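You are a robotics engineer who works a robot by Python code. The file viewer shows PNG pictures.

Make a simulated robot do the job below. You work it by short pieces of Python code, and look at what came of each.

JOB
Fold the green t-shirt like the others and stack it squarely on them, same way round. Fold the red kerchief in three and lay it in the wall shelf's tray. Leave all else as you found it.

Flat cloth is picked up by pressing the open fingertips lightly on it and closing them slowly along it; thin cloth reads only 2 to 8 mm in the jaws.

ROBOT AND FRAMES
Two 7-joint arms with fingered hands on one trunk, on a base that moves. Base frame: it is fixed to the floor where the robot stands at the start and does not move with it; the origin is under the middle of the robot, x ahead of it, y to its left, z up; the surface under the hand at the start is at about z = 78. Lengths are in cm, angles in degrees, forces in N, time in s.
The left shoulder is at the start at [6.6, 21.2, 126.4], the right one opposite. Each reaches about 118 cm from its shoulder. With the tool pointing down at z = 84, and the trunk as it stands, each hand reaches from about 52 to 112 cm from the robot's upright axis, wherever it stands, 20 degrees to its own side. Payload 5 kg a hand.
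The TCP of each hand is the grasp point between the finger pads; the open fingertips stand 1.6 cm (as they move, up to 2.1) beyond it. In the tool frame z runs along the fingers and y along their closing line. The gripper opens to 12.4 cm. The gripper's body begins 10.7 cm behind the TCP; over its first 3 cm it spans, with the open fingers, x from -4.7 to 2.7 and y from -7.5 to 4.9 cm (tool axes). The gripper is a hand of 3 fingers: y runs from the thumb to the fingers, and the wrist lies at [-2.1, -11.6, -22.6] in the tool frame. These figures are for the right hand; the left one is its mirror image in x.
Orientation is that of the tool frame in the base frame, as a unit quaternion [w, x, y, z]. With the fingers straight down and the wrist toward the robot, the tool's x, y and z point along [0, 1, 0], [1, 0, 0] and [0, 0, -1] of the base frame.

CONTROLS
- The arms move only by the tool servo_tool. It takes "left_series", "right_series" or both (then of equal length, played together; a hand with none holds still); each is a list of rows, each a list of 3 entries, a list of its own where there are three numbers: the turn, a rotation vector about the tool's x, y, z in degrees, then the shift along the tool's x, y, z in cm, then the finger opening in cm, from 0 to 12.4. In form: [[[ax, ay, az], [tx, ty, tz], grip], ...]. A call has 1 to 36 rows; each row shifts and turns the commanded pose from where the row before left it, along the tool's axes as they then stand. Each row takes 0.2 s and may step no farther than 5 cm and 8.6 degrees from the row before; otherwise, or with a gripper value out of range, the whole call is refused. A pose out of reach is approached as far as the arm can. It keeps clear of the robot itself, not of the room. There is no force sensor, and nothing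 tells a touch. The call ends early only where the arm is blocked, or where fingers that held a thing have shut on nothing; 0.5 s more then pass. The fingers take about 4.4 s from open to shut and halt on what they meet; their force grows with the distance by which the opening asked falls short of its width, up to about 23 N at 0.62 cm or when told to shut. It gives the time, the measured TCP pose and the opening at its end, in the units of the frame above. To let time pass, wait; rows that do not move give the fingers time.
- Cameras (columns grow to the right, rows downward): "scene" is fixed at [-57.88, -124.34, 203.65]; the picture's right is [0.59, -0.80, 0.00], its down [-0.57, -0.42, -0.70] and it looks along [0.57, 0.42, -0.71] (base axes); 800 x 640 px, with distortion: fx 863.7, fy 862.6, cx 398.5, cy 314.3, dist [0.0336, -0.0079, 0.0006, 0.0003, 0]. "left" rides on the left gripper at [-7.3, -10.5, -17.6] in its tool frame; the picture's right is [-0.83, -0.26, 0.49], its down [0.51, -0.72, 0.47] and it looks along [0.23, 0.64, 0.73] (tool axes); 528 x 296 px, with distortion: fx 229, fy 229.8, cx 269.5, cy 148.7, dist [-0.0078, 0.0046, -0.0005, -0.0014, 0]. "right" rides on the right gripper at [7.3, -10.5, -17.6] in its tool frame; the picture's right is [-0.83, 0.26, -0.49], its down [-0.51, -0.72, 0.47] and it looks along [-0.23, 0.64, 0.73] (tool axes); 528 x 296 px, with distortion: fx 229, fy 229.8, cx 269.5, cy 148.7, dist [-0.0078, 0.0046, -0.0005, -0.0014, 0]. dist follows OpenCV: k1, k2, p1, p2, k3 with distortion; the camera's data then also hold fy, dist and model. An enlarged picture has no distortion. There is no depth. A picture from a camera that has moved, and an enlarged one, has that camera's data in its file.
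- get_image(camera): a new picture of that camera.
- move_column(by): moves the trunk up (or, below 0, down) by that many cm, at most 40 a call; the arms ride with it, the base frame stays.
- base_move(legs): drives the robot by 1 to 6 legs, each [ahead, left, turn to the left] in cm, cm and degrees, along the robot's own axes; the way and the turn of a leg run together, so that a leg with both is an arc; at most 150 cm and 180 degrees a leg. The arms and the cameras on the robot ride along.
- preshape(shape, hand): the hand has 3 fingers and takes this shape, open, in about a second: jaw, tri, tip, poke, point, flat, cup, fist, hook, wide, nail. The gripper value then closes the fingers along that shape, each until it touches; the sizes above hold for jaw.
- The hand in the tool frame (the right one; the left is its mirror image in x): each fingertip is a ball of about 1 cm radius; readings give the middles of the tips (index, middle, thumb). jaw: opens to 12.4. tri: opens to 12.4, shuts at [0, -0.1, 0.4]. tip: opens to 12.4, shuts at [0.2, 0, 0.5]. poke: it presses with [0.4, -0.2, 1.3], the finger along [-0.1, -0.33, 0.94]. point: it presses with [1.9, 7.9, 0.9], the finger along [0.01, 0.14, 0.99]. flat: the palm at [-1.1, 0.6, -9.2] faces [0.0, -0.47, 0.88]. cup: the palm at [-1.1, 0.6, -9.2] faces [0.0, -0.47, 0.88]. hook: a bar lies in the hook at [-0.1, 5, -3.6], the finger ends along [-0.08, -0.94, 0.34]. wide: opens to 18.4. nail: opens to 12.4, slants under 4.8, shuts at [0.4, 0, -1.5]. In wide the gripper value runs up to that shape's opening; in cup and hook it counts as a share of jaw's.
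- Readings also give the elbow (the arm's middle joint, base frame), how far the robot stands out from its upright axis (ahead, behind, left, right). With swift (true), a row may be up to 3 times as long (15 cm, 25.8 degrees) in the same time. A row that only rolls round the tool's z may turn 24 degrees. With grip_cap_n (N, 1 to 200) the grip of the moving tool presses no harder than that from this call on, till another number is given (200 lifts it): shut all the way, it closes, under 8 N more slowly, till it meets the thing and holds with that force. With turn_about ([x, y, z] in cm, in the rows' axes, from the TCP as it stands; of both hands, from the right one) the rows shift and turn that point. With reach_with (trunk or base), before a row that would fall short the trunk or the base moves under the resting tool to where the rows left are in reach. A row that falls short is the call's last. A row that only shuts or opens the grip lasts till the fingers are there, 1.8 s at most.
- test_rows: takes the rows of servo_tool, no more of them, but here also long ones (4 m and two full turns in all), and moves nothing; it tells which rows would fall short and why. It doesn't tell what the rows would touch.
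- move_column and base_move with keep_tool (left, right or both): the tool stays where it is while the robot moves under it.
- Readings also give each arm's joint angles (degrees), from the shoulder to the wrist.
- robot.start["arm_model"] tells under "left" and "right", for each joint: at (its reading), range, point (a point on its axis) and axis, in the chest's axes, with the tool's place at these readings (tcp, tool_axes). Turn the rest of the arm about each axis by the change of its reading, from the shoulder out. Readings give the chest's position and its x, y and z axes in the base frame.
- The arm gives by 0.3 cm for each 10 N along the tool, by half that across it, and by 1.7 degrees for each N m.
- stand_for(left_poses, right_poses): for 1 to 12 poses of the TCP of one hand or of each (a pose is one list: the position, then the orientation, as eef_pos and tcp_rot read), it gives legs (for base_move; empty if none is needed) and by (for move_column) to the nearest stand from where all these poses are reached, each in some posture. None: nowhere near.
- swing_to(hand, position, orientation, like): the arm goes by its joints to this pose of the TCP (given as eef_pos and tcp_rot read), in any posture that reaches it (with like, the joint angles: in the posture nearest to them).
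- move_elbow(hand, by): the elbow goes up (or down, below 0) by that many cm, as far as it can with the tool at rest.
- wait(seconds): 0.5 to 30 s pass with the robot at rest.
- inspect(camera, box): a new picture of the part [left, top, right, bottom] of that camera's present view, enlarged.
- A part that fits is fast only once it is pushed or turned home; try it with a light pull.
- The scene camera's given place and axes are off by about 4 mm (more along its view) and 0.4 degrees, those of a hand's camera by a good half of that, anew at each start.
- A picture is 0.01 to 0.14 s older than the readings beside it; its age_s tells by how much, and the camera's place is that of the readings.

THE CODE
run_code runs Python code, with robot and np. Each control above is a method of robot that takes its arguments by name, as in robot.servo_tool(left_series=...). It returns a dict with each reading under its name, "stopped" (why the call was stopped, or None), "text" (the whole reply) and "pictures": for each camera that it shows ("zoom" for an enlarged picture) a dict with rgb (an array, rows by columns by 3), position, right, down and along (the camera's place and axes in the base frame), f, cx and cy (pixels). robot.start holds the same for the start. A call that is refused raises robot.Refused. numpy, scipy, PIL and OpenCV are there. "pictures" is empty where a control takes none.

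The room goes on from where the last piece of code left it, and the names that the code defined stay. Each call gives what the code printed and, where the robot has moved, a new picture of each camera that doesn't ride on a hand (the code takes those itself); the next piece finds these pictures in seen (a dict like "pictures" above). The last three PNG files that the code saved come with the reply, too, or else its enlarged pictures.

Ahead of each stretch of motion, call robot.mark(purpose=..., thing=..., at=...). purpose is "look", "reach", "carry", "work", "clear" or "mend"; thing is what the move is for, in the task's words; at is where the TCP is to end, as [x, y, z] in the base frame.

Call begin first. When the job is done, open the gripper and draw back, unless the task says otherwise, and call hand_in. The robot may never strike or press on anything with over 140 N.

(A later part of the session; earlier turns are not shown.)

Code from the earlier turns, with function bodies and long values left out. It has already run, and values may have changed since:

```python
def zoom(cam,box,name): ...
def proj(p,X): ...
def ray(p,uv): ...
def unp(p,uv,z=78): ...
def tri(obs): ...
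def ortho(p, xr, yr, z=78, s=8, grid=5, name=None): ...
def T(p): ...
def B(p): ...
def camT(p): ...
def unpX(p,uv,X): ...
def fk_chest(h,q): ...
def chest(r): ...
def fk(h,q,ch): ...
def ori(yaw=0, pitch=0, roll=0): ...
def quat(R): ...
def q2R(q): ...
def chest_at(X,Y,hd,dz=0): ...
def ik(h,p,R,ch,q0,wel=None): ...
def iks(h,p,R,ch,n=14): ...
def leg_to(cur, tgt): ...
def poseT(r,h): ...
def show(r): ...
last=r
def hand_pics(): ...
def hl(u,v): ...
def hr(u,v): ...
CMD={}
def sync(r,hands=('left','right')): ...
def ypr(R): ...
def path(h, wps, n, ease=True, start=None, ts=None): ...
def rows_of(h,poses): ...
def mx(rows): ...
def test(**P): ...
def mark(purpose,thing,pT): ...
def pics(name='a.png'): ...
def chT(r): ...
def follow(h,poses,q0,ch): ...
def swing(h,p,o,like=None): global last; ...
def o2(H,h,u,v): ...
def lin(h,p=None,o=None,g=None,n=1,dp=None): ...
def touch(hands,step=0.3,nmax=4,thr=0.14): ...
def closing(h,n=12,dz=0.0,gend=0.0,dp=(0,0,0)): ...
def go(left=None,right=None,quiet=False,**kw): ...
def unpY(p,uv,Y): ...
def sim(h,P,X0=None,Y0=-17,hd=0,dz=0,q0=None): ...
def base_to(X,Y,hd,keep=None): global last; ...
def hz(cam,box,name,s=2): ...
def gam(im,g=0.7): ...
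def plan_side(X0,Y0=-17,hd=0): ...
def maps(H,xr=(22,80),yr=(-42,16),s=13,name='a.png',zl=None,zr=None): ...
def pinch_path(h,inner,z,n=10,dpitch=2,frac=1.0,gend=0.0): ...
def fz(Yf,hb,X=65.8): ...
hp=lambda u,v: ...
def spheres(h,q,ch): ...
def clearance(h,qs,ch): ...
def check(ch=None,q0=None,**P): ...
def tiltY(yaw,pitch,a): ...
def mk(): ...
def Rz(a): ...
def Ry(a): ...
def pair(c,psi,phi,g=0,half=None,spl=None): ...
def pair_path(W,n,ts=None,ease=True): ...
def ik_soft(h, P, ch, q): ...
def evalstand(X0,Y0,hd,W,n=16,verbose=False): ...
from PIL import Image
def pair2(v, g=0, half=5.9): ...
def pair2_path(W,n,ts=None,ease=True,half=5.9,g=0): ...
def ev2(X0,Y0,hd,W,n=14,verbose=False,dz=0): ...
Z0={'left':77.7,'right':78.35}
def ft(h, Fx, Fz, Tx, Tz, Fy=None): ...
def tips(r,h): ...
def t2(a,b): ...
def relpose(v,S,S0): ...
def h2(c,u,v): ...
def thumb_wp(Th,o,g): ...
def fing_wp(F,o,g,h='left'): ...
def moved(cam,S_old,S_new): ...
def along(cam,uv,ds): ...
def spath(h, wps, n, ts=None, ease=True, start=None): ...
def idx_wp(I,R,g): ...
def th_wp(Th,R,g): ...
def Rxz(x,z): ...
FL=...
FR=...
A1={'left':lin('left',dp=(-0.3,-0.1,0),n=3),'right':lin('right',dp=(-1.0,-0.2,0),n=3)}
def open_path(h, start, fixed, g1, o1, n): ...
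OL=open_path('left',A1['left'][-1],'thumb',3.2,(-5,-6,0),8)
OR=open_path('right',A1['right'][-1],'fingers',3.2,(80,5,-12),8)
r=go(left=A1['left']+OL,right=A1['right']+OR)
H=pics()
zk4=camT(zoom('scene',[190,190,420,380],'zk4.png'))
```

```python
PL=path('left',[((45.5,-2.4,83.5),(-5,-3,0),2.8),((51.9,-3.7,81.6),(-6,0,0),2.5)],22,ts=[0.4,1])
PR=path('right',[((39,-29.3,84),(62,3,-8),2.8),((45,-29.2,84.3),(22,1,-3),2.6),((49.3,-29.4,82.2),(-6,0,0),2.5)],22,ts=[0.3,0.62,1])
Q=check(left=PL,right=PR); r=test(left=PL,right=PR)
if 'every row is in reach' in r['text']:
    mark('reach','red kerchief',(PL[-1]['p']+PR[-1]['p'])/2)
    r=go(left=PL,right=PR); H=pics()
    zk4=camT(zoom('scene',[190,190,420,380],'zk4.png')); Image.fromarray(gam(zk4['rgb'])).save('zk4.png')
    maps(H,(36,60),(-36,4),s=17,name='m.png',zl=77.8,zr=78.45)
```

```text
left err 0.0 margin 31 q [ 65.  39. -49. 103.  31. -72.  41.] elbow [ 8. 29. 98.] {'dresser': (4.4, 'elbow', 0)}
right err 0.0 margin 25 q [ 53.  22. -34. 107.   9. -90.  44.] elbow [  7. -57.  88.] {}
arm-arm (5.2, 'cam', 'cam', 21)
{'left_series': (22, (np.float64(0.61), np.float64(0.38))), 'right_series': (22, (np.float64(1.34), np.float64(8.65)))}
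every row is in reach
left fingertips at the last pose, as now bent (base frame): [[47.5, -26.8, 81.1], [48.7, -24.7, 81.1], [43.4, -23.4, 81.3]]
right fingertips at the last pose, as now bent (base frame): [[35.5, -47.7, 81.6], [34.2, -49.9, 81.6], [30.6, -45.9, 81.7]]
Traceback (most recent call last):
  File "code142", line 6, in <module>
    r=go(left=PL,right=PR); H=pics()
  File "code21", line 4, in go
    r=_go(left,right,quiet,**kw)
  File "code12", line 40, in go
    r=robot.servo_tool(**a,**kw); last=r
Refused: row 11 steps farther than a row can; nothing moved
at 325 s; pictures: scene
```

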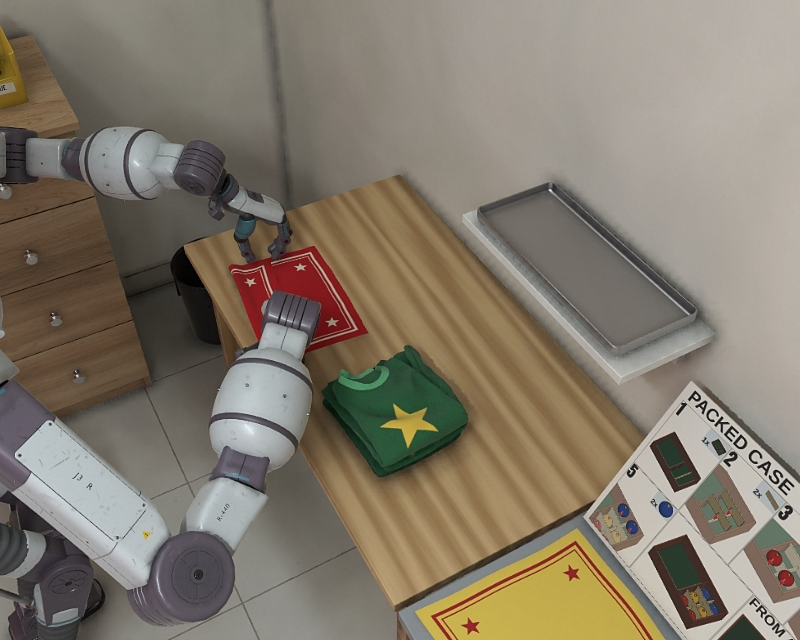

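```python
PL=path('left',[((45.5,-2.4,83.5),(-5,-3,0),2.8),((51.9,-3.7,81.6),(-6,0,0),2.5)],22,ts=[0.4,1])
PR=path('right',[((39,-29.3,84),(60,3,-8),2.8),((45,-29.2,84.3),(24,1,-3),2.6),((49.3,-29.4,82.2),(-6,0,0),2.5)],22,ts=[0.26,0.64,1])
r=test(left=PL,right=PR)
mark('reach','red kerchief',(PL[-1]['p']+PR[-1]['p'])/2)
r=go(left=PL,right=PR); H=pics()
zk4=camT(zoom('scene',[190,190,420,380],'zk4.png')); Image.fromarray(gam(zk4['rgb'])).save('zk4.png')
maps(H,(36,60),(-36,4),s=17,name='m.png',zl=77.8,zr=78.45)
```

```text
{'left_series': (22, (np.float64(0.61), np.float64(0.38))), 'right_series': (22, (np.float64(1.08), np.float64(5.98)))}
every row is in reach
left fingertips at the last pose, as now bent (base frame): [[47.5, -26.8, 81.1], [48.7, -24.7, 81.1], [43.4, -23.4, 81.3]]
right fingertips at the last pose, as now bent (base frame): [[35.4, -47.7, 81.7], [34.2, -49.8, 81.7], [30.6, -45.9, 81.8]]
t 329.8 stopped None
left T [51.92 -3.78 81.67] ypr [-5.9 -0.2 -0.1] grip 2.66 elbow [ 8. 29. 98.] q [64.9, 38.4, -49.1, 102.4, 31.0, -72.3, 40.8]
right T [ 49.34 -29.53  82.13] ypr [-6.  -0.1 -0.1] grip 2.59 elbow [  7. -57.  88.] q [52.9, 21.6, -34.1, 107.2, 8.9, -90.1, 43.2]
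base T [-24.4 -20.6] 1.2 chest z 127.31
 err left [ 0.02 -0.08  0.07] 0.29 grip 2.66 tips [[-0.74, 2.28, 0.49], [1.51, 2.29, 0.55], [-0.07, -2.37, 0.33]]
 err right [ 0.04 -0.13 -0.07] 0.12 grip 2.59 tips [[0.88, 2.34, 0.53], [-1.55, 2.29, 0.48], [-0.05, -2.36, 0.41]]
EXTRA ["left joints allow a turn about the tool's z of: [200.0, -70.0]", "right joints allow a turn about the tool's z of: [90.0, -230.0]"]
at 330 s; pictures: scene, a.png, zk4.png, m.png
```

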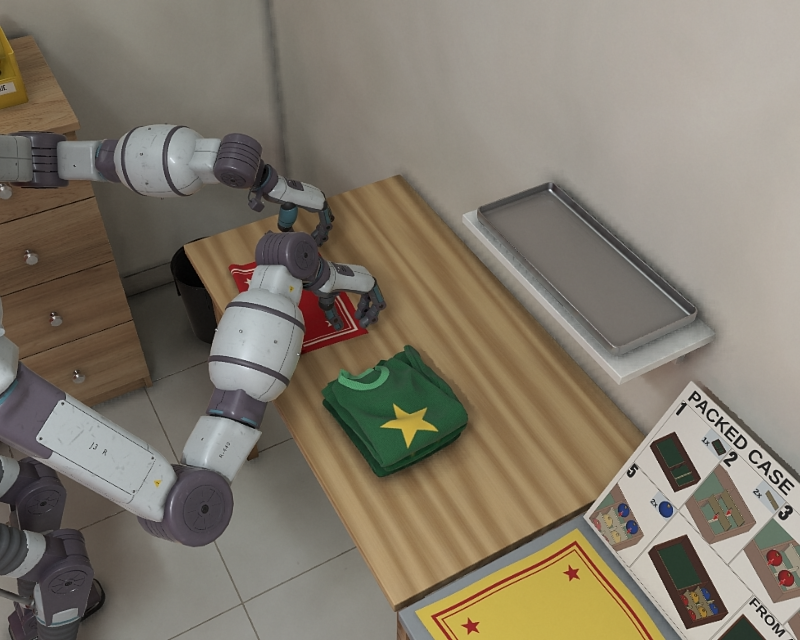

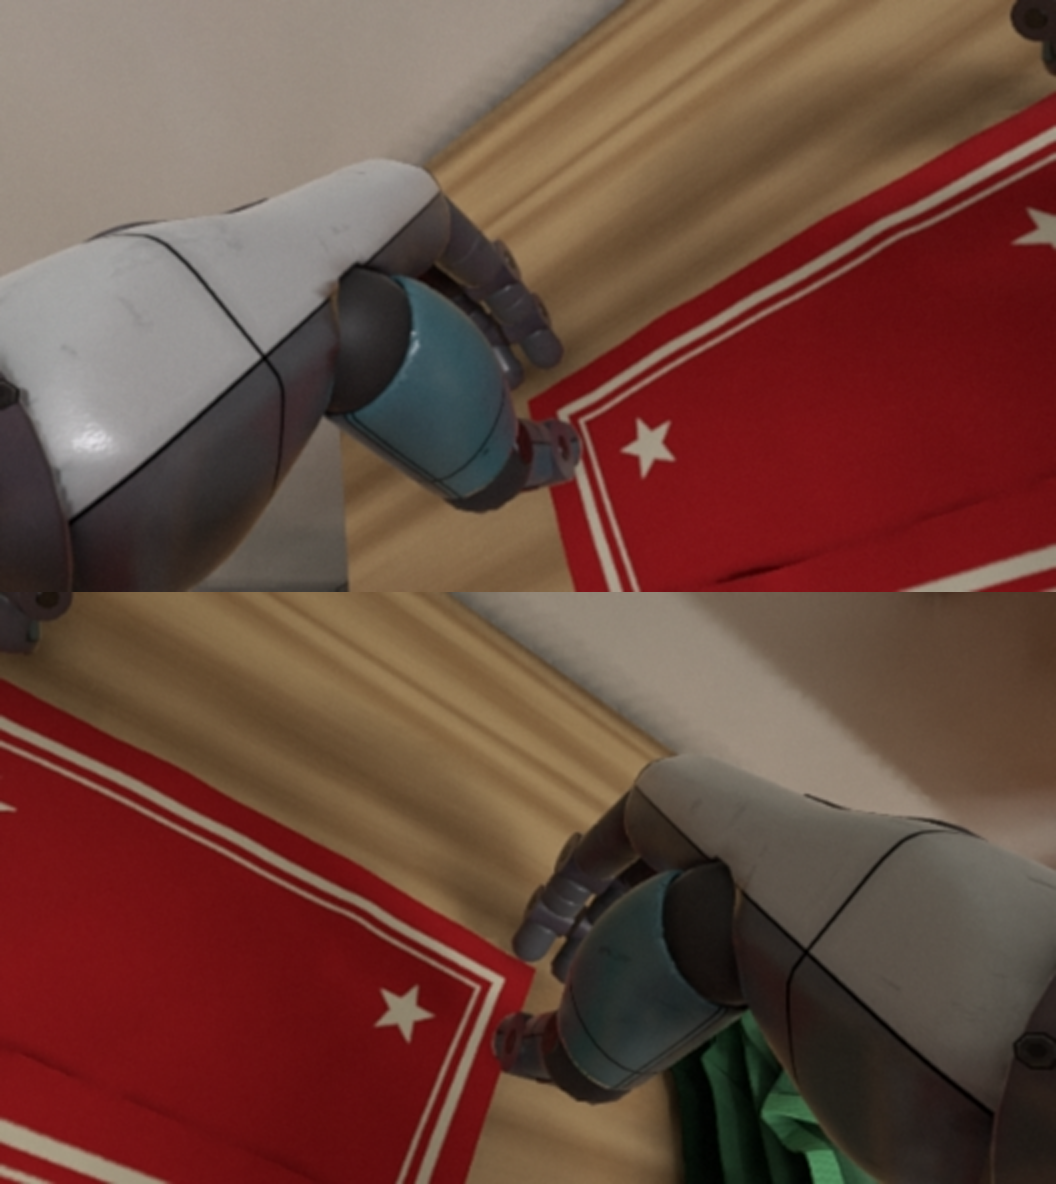

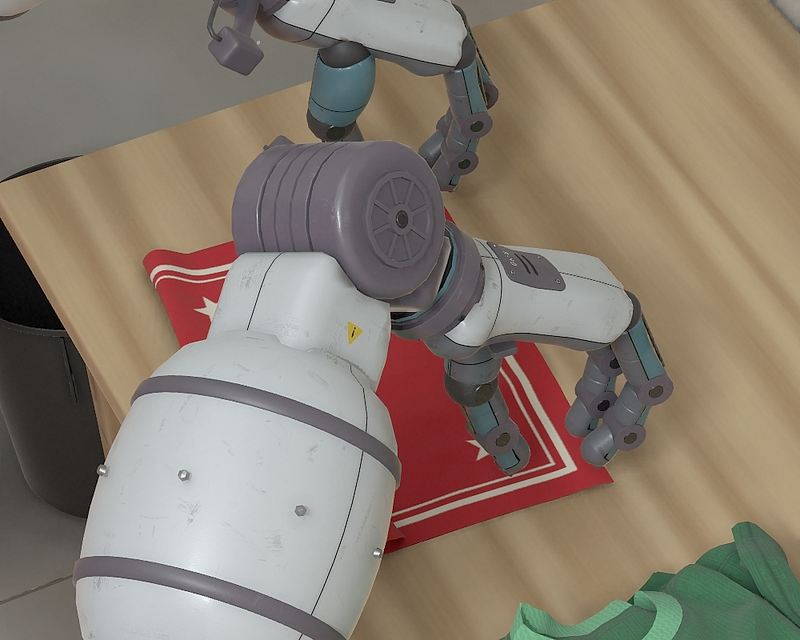

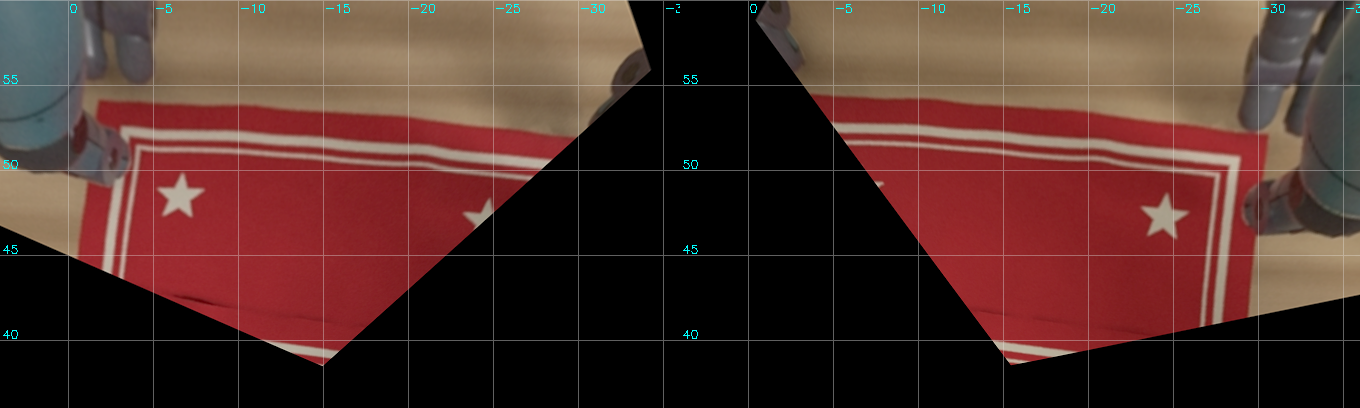

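```python
PL=path('left',[((51.35,-3.7,79.2),(-6,1.5,0),2.6)],6); PR=path('right',[((49.5,-28.2,79.85),(-7,1.5,0),2.6)],6)
mark('reach','red kerchief',(PL[-1]['p']+PR[-1]['p'])/2)
r=go(left=PL,right=PR)
print({h:tips(last,h).round(2).tolist() for h in CMD})
```

```text
t 331.2 stopped None
left T [51.38 -3.74 79.28] ypr [-6.   1.5  0.2] grip 2.66 elbow [ 6. 29. 97.] q [62.4, 38.7, -49.4, 102.6, 27.6, -69.2, 41.8]
right T [ 49.53 -28.29  79.84] ypr [-6.8  1.3 -0.2] grip 2.59 elbow [  6. -56.  87.] q [51.7, 20.4, -35.5, 105.6, 5.5, -87.5, 44.9]
base T [-24.4 -20.6] 1.2 chest z 127.31
 err left [ 0.03 -0.04  0.08] 0.23 grip 2.66 tips [[-0.74, 2.28, 0.49], [1.51, 2.29, 0.55], [-0.07, -2.37, 0.33]]
 err right [ 0.03 -0.09 -0.01] 0.36 grip 2.59 tips [[0.88, 2.34, 0.53], [-1.55, 2.29, 0.48], [-0.05, -2.36, 0.41]]
EXTRA ["left joints allow a turn about the tool's z of: [210.0, -70.0]", "right joints allow a turn about the tool's z of: [80.0, -230.0]"]
{'left': [[53.58, -4.71, 78.84], [53.83, -2.47, 78.79], [49.02, -3.56, 78.89]], 'right': [[51.97, -27.7, 79.36], [51.63, -30.11, 79.42], [47.19, -28.07, 79.38]]}
at 331 s; pictures: scene
```

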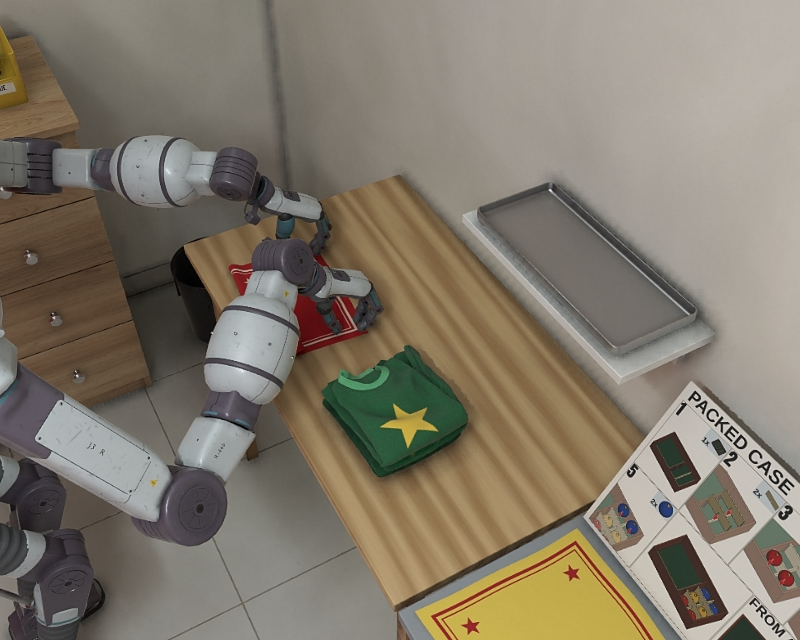

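```python
r=go(left=lin('left',dp=(0,0,-0.16)),right=lin('right',dp=(0,0,-0.14)))
print({h:tips(last,h).round(2).tolist() for h in CMD})
```

```text
t 331.7 stopped None
left T [51.36 -3.76 79.26] ypr [-6.   1.5  0.1] grip 2.64 elbow [ 6. 29. 97.] q [62.4, 38.6, -49.4, 102.5, 27.6, -69.2, 41.8]
right T [ 49.55 -28.34  79.78] ypr [-6.8  1.3 -0.2] grip 2.59 elbow [  6. -56.  87.] q [51.6, 20.4, -35.5, 105.4, 5.5, -87.3, 44.9]
base T [-24.4 -20.6] 1.2 chest z 127.33
 err left [ 0.01 -0.06  0.22] 0.08 grip 2.64 tips [[-0.74, 2.28, 0.49], [1.51, 2.29, 0.55], [0.02, -2.33, 0.32]]
 err right [ 0.05 -0.14  0.07] 0.36 grip 2.59 tips [[0.88, 2.34, 0.53], [-1.55, 2.29, 0.48], [-0.05, -2.36, 0.41]]
EXTRA ["left joints allow a turn about the tool's z of: [210.0, -80.0]", "right joints allow a turn about the tool's z of: [80.0, -230.0]"]
{'left': [[53.56, -4.73, 78.83], [53.8, -2.5, 78.77], [49.05, -3.5, 78.88]], 'right': [[51.99, -27.74, 79.3], [51.65, -30.15, 79.36], [47.21, -28.11, 79.32]]}
at 332 s; pictures: scene
```

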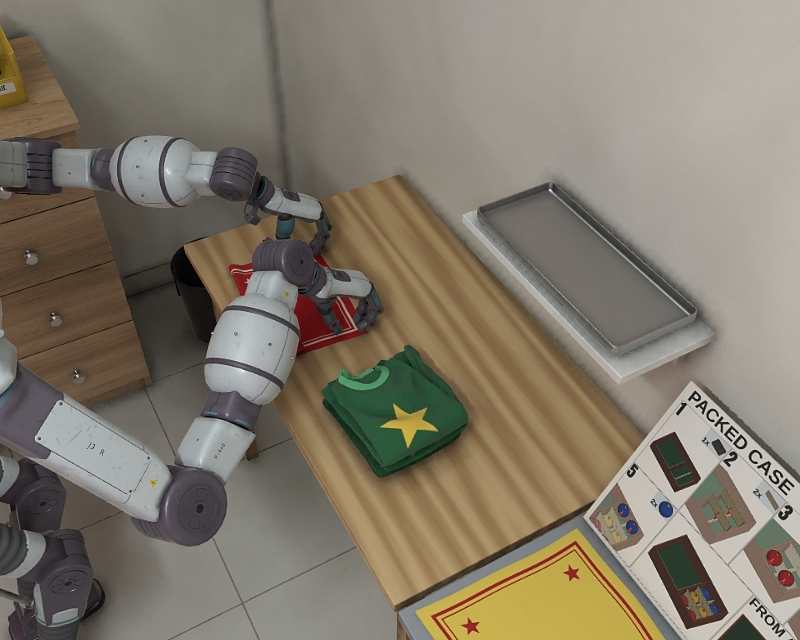

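```python
PL=pinch_path('left','thumb',79.06,n=9,dpitch=1.5); PR=pinch_path('right','thumb',79.68,n=9,dpitch=1.5)
print(PL[-1]['p'],PR[-1]['p'])
mark('reach','red kerchief',(PL[-1]['p']+PR[-1]['p'])/2)
r=go(left=PL,right=PR); H=pics()
zl=hz('left',[220,140,380,260],'zl.png'); zr=hz('right',[160,140,320,260],'zr.png')
```

```text
[50.05712154 -3.564113   79.06      ] [ 48.20969    -28.04156985  79.68      ]
t 334.4 stopped None
left T [50.1  -3.64 79.29] ypr [-6.   2.8 -0. ] grip 0.0 elbow [ 5. 29. 97.] q [60.6, 39.8, -48.9, 105.1, 26.0, -68.6, 43.1]
right T [ 48.24 -28.21  79.77] ypr [-6.8  3.2  0.1] grip 0.0 elbow [  4. -57.  86.] q [49.7, 21.1, -35.8, 108.0, 3.5, -86.7, 46.0]
base T [-24.4 -20.6] 1.2 chest z 127.32
 err left [ 0.04 -0.07  0.23] 0.23 grip 0.0 tips [[-0.86, 0.66, 0.64], [1.43, 0.54, 0.53], [-0.07, -0.62, 0.39]]
 err right [ 0.03 -0.17  0.09] 0.34 grip 0.0 tips [[0.93, 0.66, 0.64], [-1.45, 0.2, 0.51], [0.07, -0.49, 0.37]]
EXTRA ["left joints allow a turn about the tool's z of: [210.0, -70.0]", "right joints allow a turn about the tool's z of: [90.0, -240.0]"]
at 337 s; pictures: scene, a.png, zl.png, zr.png
```

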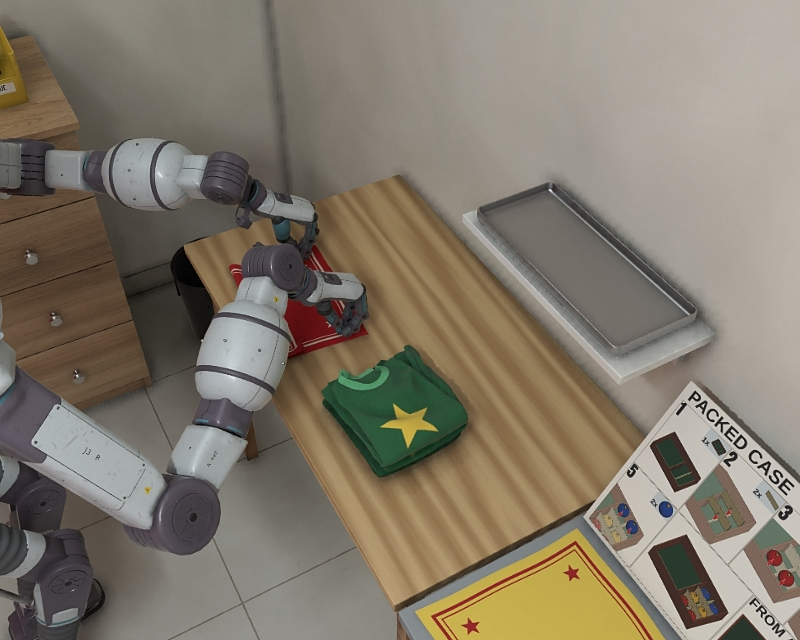

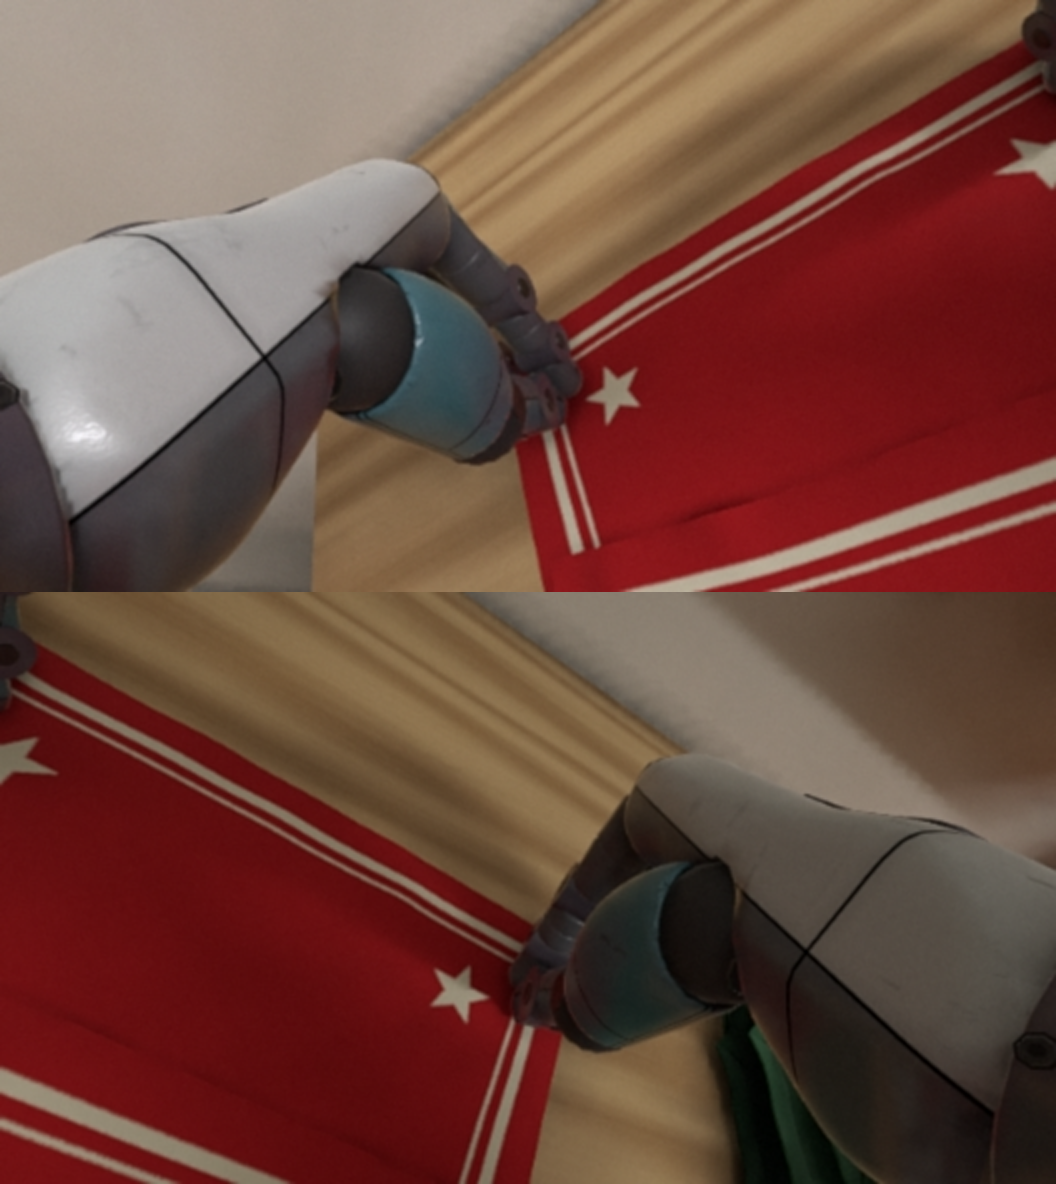

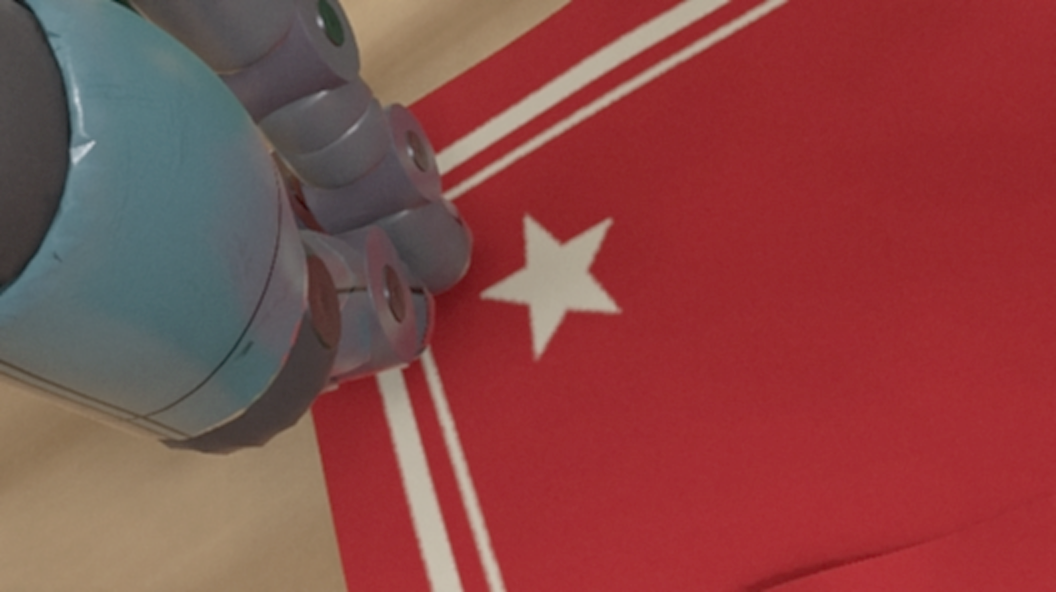

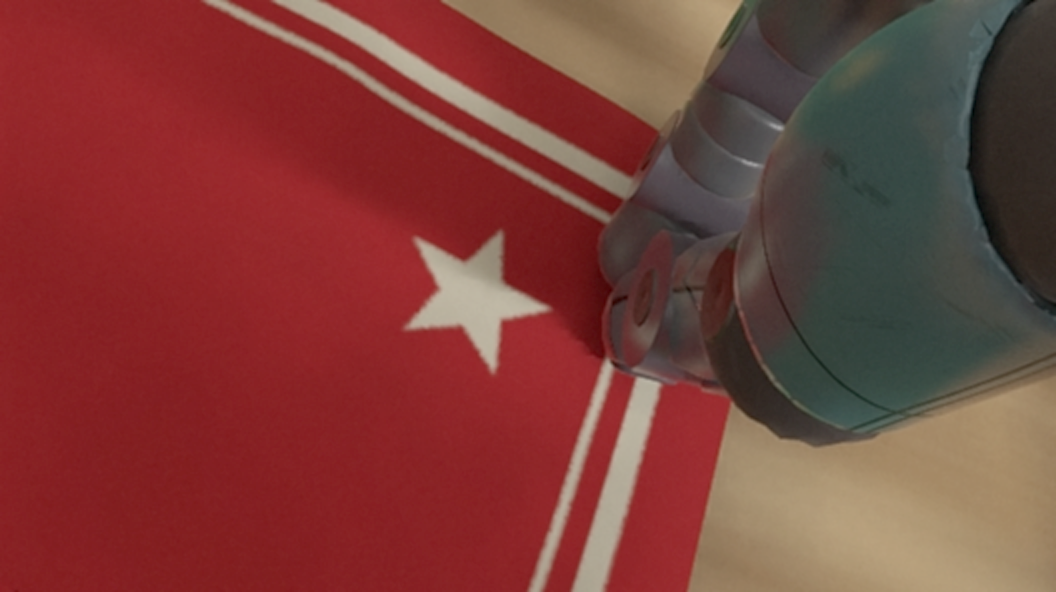

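```python
PL=path('left',[((50.2,-3.65,79.9),(-6,1,0),0.5),((50.85,-3.7,79.9),(-6,-2,0),3.0),((50.85,-3.7,79.3),(-6,-2.5,0),3.0)],10,ts=[0.15,0.75,1],ease=False)
PR=path('right',[((48.3,-28.05,80.45),(-7,1,0),0.5),((49.0,-28.1,80.45),(-7,-2,0),3.0),((49.0,-28.1,79.85),(-7,-2.5,0),3.0)],10,ts=[0.15,0.75,1],ease=False)
mark('mend','red kerchief',(PL[-1]['p']+PR[-1]['p'])/2)
r=go(left=PL,right=PR)
print({h:tips(last,h).round(2).tolist() for h in CMD})
```

```text
t 340.4 stopped None
left T [50.85 -3.8  79.35] ypr [-6.  -2.5  0.1] grip 2.99 elbow [ 7. 28. 97.] q [64.1, 38.3, -50.0, 101.6, 31.3, -72.3, 40.7]
right T [ 49.09 -28.17  79.87] ypr [-6.9 -2.4 -0.1] grip 2.9 elbow [  7. -56.  87.] q [52.5, 19.5, -34.5, 104.6, 8.2, -90.5, 43.6]
base T [-24.4 -20.6] 1.2 chest z 127.27
 err left [-0.   -0.1   0.05] 0.11 grip 2.99 tips [[-0.84, 2.38, 0.5], [1.55, 2.5, 0.55], [0.14, -2.47, 0.27]]
 err right [ 0.09 -0.07  0.02] 0.17 grip 2.9 tips [[0.9, 2.36, 0.51], [-1.57, 2.43, 0.52], [0.01, -2.52, 0.3]]
EXTRA ["left joints allow a turn about the tool's z of: [200.0, -70.0]", "right joints allow a turn about the tool's z of: [80.0, -230.0]"]
{'left': [[53.11, -4.88, 78.75], [53.47, -2.52, 78.7], [48.4, -3.4, 79.19]], 'right': [[51.52, -27.56, 79.26], [51.29, -30.02, 79.25], [46.58, -27.86, 79.68]]}
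at 340 s; pictures: scene
```

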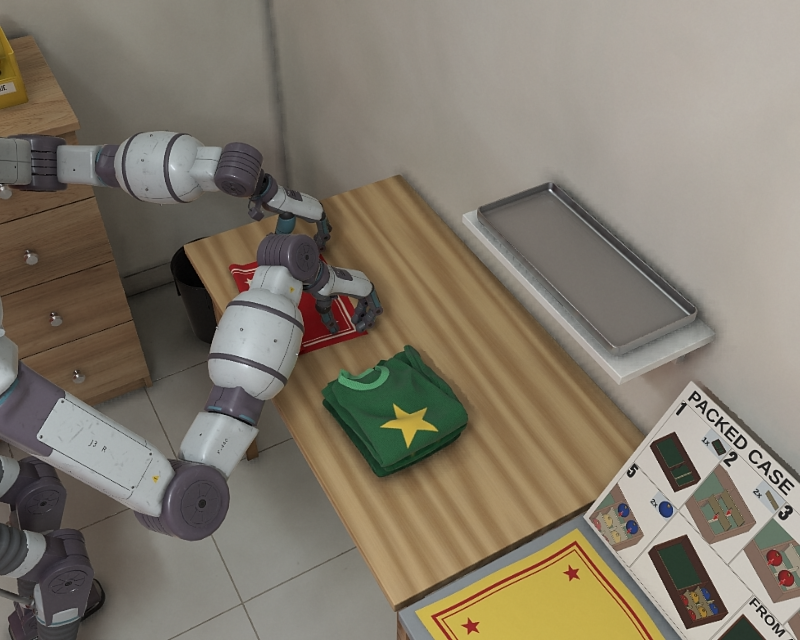

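```python
r=go(left=lin('left',dp=(0,0,-0.26)),right=lin('right',dp=(0,0,-0.22)))
print({h:tips(last,h).round(2).tolist() for h in CMD})
```

```text
t 341.1 stopped None
left T [50.9  -3.82 79.25] ypr [-6.  -2.2  0.1] grip 3.01 elbow [ 7. 28. 97.] q [64.0, 38.3, -50.0, 101.5, 31.1, -72.0, 40.7]
right T [ 49.13 -28.21  79.78] ypr [-6.9 -2.2 -0.1] grip 2.94 elbow [  6. -56.  87.] q [52.4, 19.6, -34.4, 104.5, 8.1, -90.2, 43.7]
base T [-24.4 -20.6] 1.2 chest z 127.29
 err left [ 0.05 -0.12  0.21] 0.31 grip 3.01 tips [[-0.84, 2.38, 0.5], [1.55, 2.5, 0.55], [0.14, -2.47, 0.27]]
 err right [ 0.13 -0.11  0.15] 0.37 grip 2.94 tips [[0.9, 2.36, 0.51], [-1.57, 2.43, 0.52], [0.01, -2.52, 0.3]]
EXTRA ["left joints allow a turn about the tool's z of: [200.0, -70.0]", "right joints allow a turn about the tool's z of: [80.0, -230.0]"]
{'left': [[53.16, -4.9, 78.66], [53.53, -2.54, 78.61], [48.45, -3.42, 79.08]], 'right': [[51.56, -27.6, 79.18], [51.34, -30.06, 79.17], [46.62, -27.9, 79.58]]}
at 341 s; pictures: scene
```

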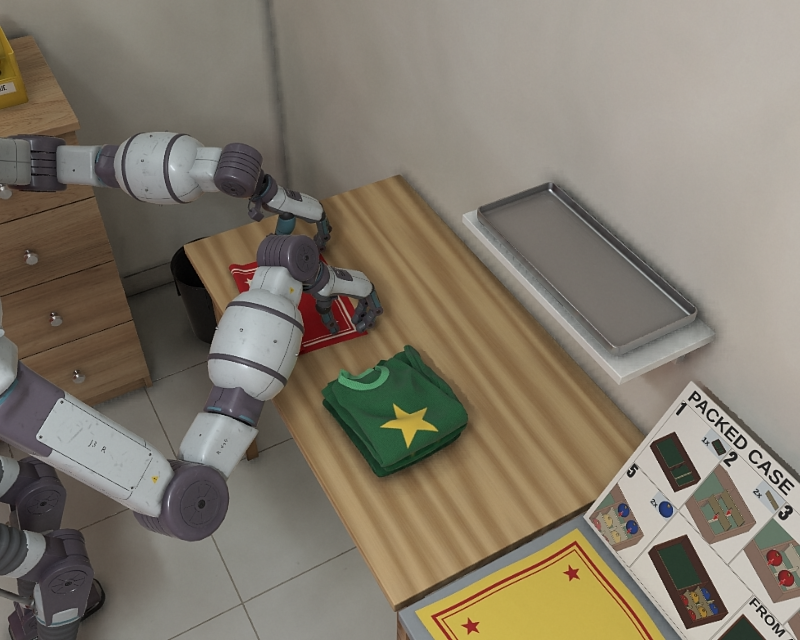

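```python
PL=pinch_path('left','thumb',79.0,n=10,dpitch=1.8); PR=pinch_path('right','thumb',79.54,n=10,dpitch=1.8)
mark('reach','red kerchief',(PL[-1]['p']+PR[-1]['p'])/2)
r=go(left=PL,right=PR); H=pics()
zl=hz('left',[220,140,380,260],'zl.png'); zr=hz('right',[160,140,320,260],'zr.png')
```

```text
t 344.0 stopped None
left T [49.36 -3.57 79.27] ypr [-5.9 -0.7 -0. ] grip 0.0 elbow [ 6. 29. 97.] q [62.1, 39.8, -49.6, 104.6, 29.3, -71.4, 42.3]
right T [ 47.56 -28.04  79.76] ypr [-6.8 -0.6  0.2] grip 0.0 elbow [  5. -56.  87.] q [50.8, 20.7, -35.4, 107.5, 6.7, -89.7, 45.3]
base T [-24.4 -20.6] 1.2 chest z 127.28
 err left [ 0.01 -0.03  0.27] 0.15 grip 0.0 tips [[-0.91, 0.73, 0.59], [1.54, 0.31, 0.5], [0.02, -0.85, 0.55]]
 err right [ 0.05 -0.12  0.22] 0.32 grip 0.0 tips [[0.92, 0.58, 0.64], [-1.66, 0.37, 0.52], [0.08, -0.79, 0.44]]
EXTRA ["left joints allow a turn about the tool's z of: [210.0, -70.0]", "right joints allow a turn about the tool's z of: [80.0, -230.0]"]
at 347 s; pictures: scene, a.png, zl.png, zr.png
```

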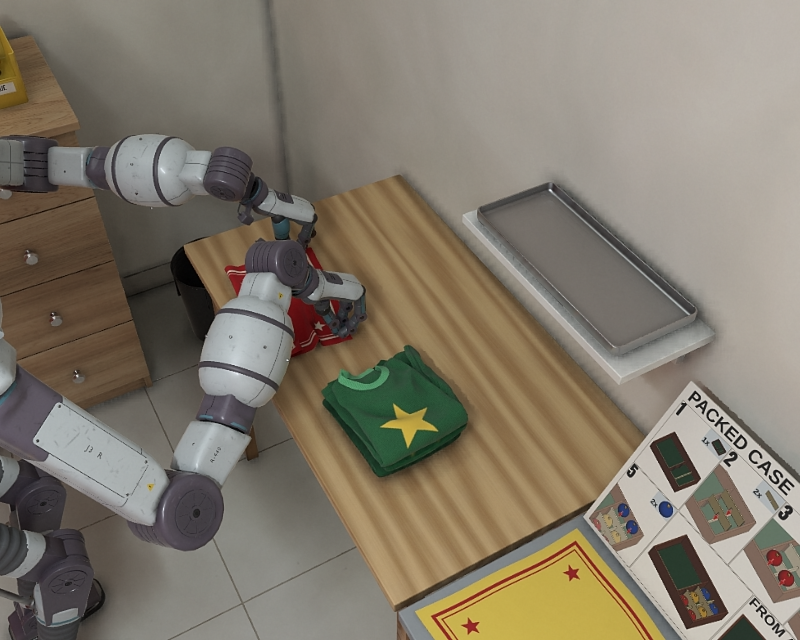

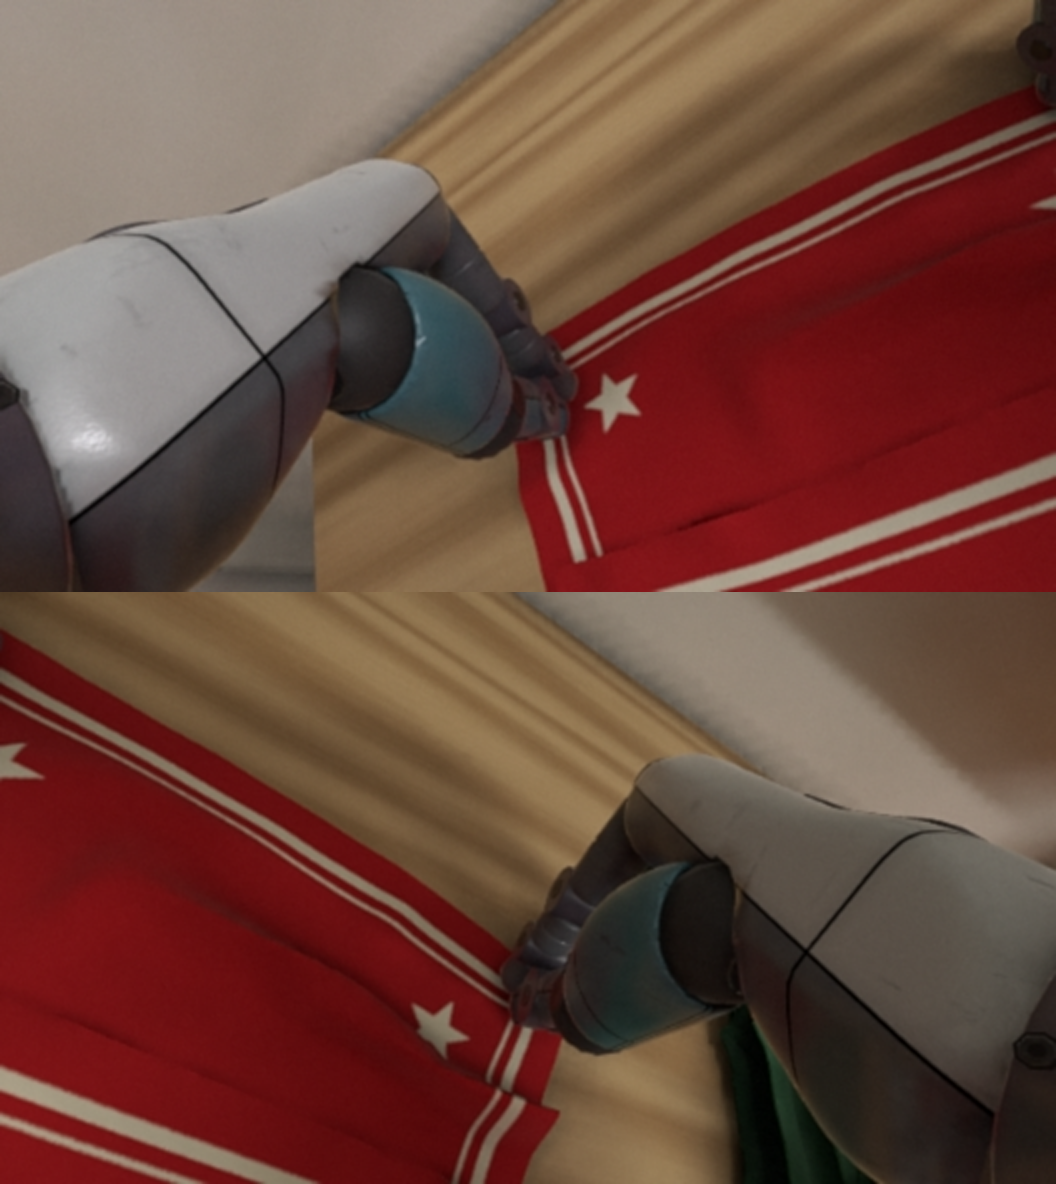

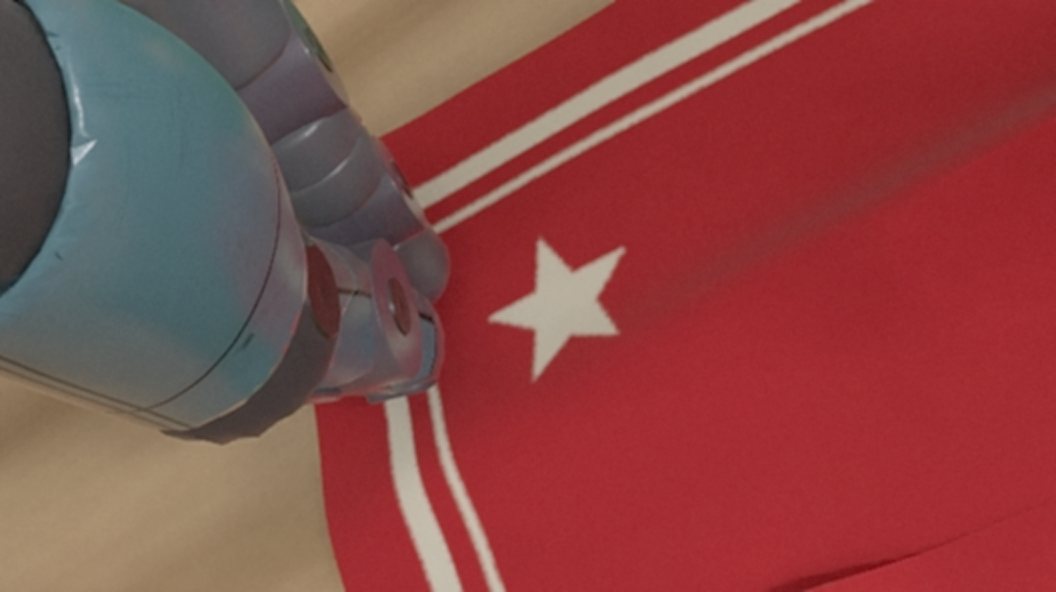

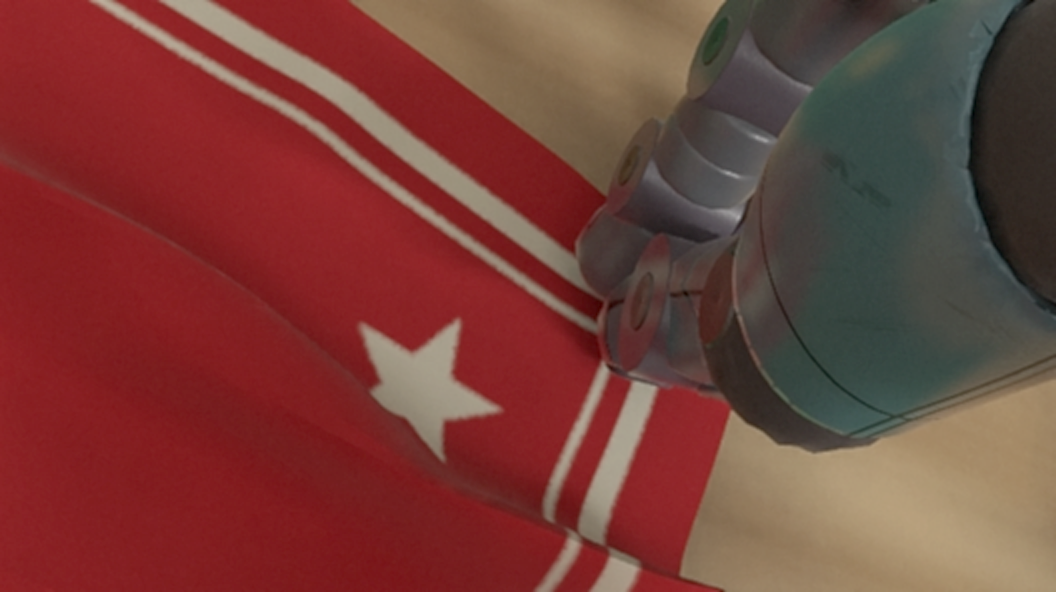

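```python
d6=np.array([np.cos(np.radians(-7)),np.sin(np.radians(-7)),0])
c=CMD['right']
PR=[]
for i in range(1,8):
    g=2.6*i/7; ph=-0.7-3.3*min(1,i/2); p=c['p']+d6*g/2; p[2]=79.62+(g/2+1.05)*np.sin(np.radians(-ph))
    PR.append(dict(p=p,R=ori(-7,ph,0),g=g))
PL=path('left',[((49.0,-3.5,81),(-6,0,0),0.8),((46,-3.2,83),(-6,0,0),2.6)],7,ts=[0.4,1])
mark('mend','red kerchief',PR[-1]['p'])
r=go(left=PL,right=PR); H=pics()
maps(H,(30,60),(-36,4),s=17,name='m.png',zl=77.8,zr=78.35)
```

```text
t 349.5 stopped None
left T [45.98 -3.29 83.11] ypr [-6.   0.1 -0.1] grip 2.14 elbow [ 4. 32. 98.] q [61.5, 43.2, -48.3, 112.5, 30.2, -75.3, 44.9]
right T [ 48.9  -28.18  79.88] ypr [-6.8 -3.9  0.1] grip 2.53 elbow [  7. -56.  87.] q [52.9, 19.6, -34.3, 104.2, 9.8, -91.4, 43.6]
base T [-24.4 -20.6] 1.2 chest z 127.27
 err left [-0.02 -0.09  0.11] 0.12 grip 2.14 tips [[-0.86, 2.27, 0.53], [1.61, 2.25, 0.58], [0.09, -2.3, 0.33]]
 err right [ 0.1  -0.11  0.1 ] 0.22 grip 2.53 tips [[0.84, 2.4, 0.46], [-1.45, 2.2, 0.51], [-0.01, -2.32, 0.37]]
EXTRA ["left joints allow a turn about the tool's z of: [220.0, -60.0]", "right joints allow a turn about the tool's z of: [80.0, -230.0]"]
at 350 s; pictures: scene, a.png, m.png
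```

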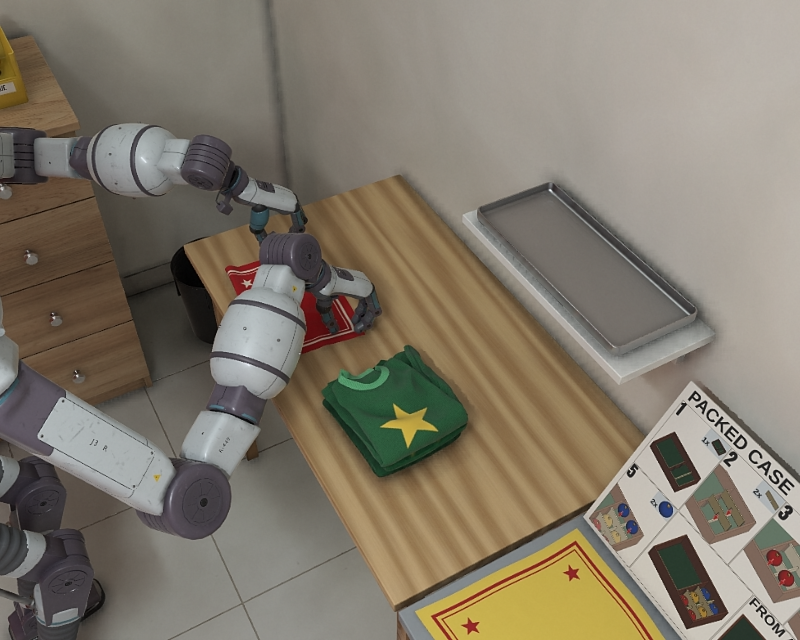

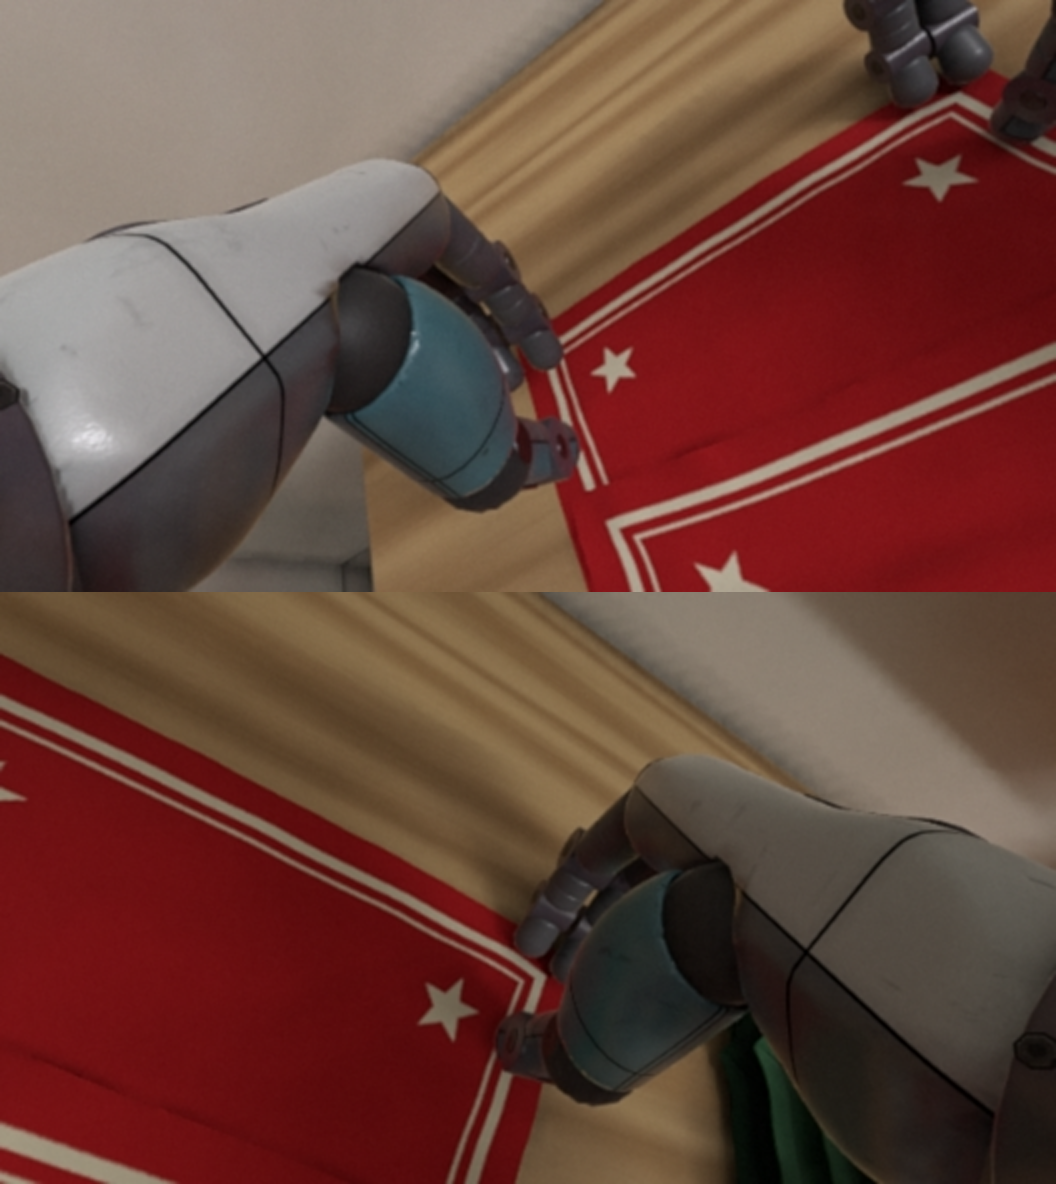

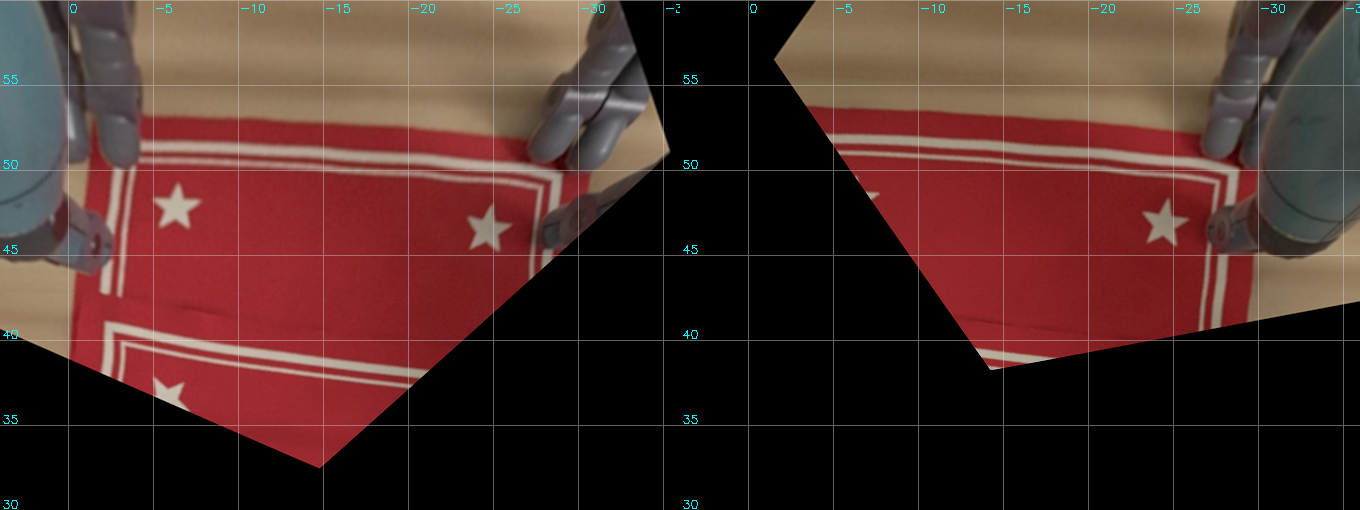

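```python
PL=path('left',[((41,-2.6,84),(-6,0,0),3.3),((35.3,-1.9,82.6),(-6,0,0),3.8)],16,ts=[0.5,1])
PR=path('right',[((48,-28.1,82),(-7,-2,0),2.9),((41,-27.2,84.4),(-7,0,0),3.4),((33.3,-26.2,83.2),(-7,0,0),3.8)],16,ts=[0.2,0.55,1])
TL=path('left',[((37,-2,79.3),(-6,0,0),0),((43,-2.7,86),(-6,-10,0),0),((52,-3.6,80.3),(-6,-26,0),0)],16,start=PL[-1])
TR=path('right',[((35,-26.4,79.9),(-7,0,0),0),((41,-27.1,86.6),(-4,-10,6),0),((50,-28,80.9),(0,-26,12),0)],16,start=PR[-1])
Q=check(left=PL+TL,right=PR+TR)
for h in Q: print([ (Q[h][i].round().tolist(),fk(h,Q[h][i],chT(last))[2][3].round().tolist()) for i in (15,22,31)])
r=test(left=PL+TL,right=PR+TR)
```

```text
left err 0.0 margin 17 q [ 75.  30. -52.  84.  49. -90.  31.] elbow [ 15.  23. 101.] {'table': (3.5, 'hand', 31), 'dresser': (1.4, 'elbow', 16)}
right err 0.0 margin 12 q [ 60.  16. -26.  89.  35. -98.  31.] elbow [ 12. -53.  90.] {'table': (4.0, 'hand', 31), 'stack': (3.0, 'ball', 31)}
arm-arm (3.6, 'cam', 'cam', 14)
[([53.0, 52.0, -47.0, 127.0, 27.0, -76.0, 52.0], [-2.0, 37.0, 99.0]), ([61.0, 46.0, -48.0, 118.0, 36.0, -82.0, 46.0], [3.0, 33.0, 100.0]), ([75.0, 30.0, -52.0, 84.0, 49.0, -90.0, 31.0], [15.0, 23.0, 101.0])]
[([42.0, 23.0, -39.0, 128.0, 1.0, -102.0, 51.0], [-1.0, -58.0, 84.0]), ([48.0, 22.0, -33.0, 121.0, 13.0, -101.0, 47.0], [3.0, -57.0, 86.0]), ([60.0, 16.0, -26.0, 89.0, 35.0, -98.0, 31.0], [12.0, -53.0, 90.0])]
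{'left_series': (32, (np.float64(2.4), np.float64(2.81))), 'right_series': (32, (np.float64(2.4), np.float64(3.4)))}
every row is in reach
left fingertips at the last pose, as now bent (base frame): [[47.0, -26.4, 79.0], [48.2, -24.3, 79.0], [44.0, -23.6, 81.0]]
right fingertips at the last pose, as now bent (base frame): [[36.4, -46.1, 79.5], [35.2, -48.0, 79.2], [31.9, -45.4, 81.7]]
at 350 s; pictures: scene
```

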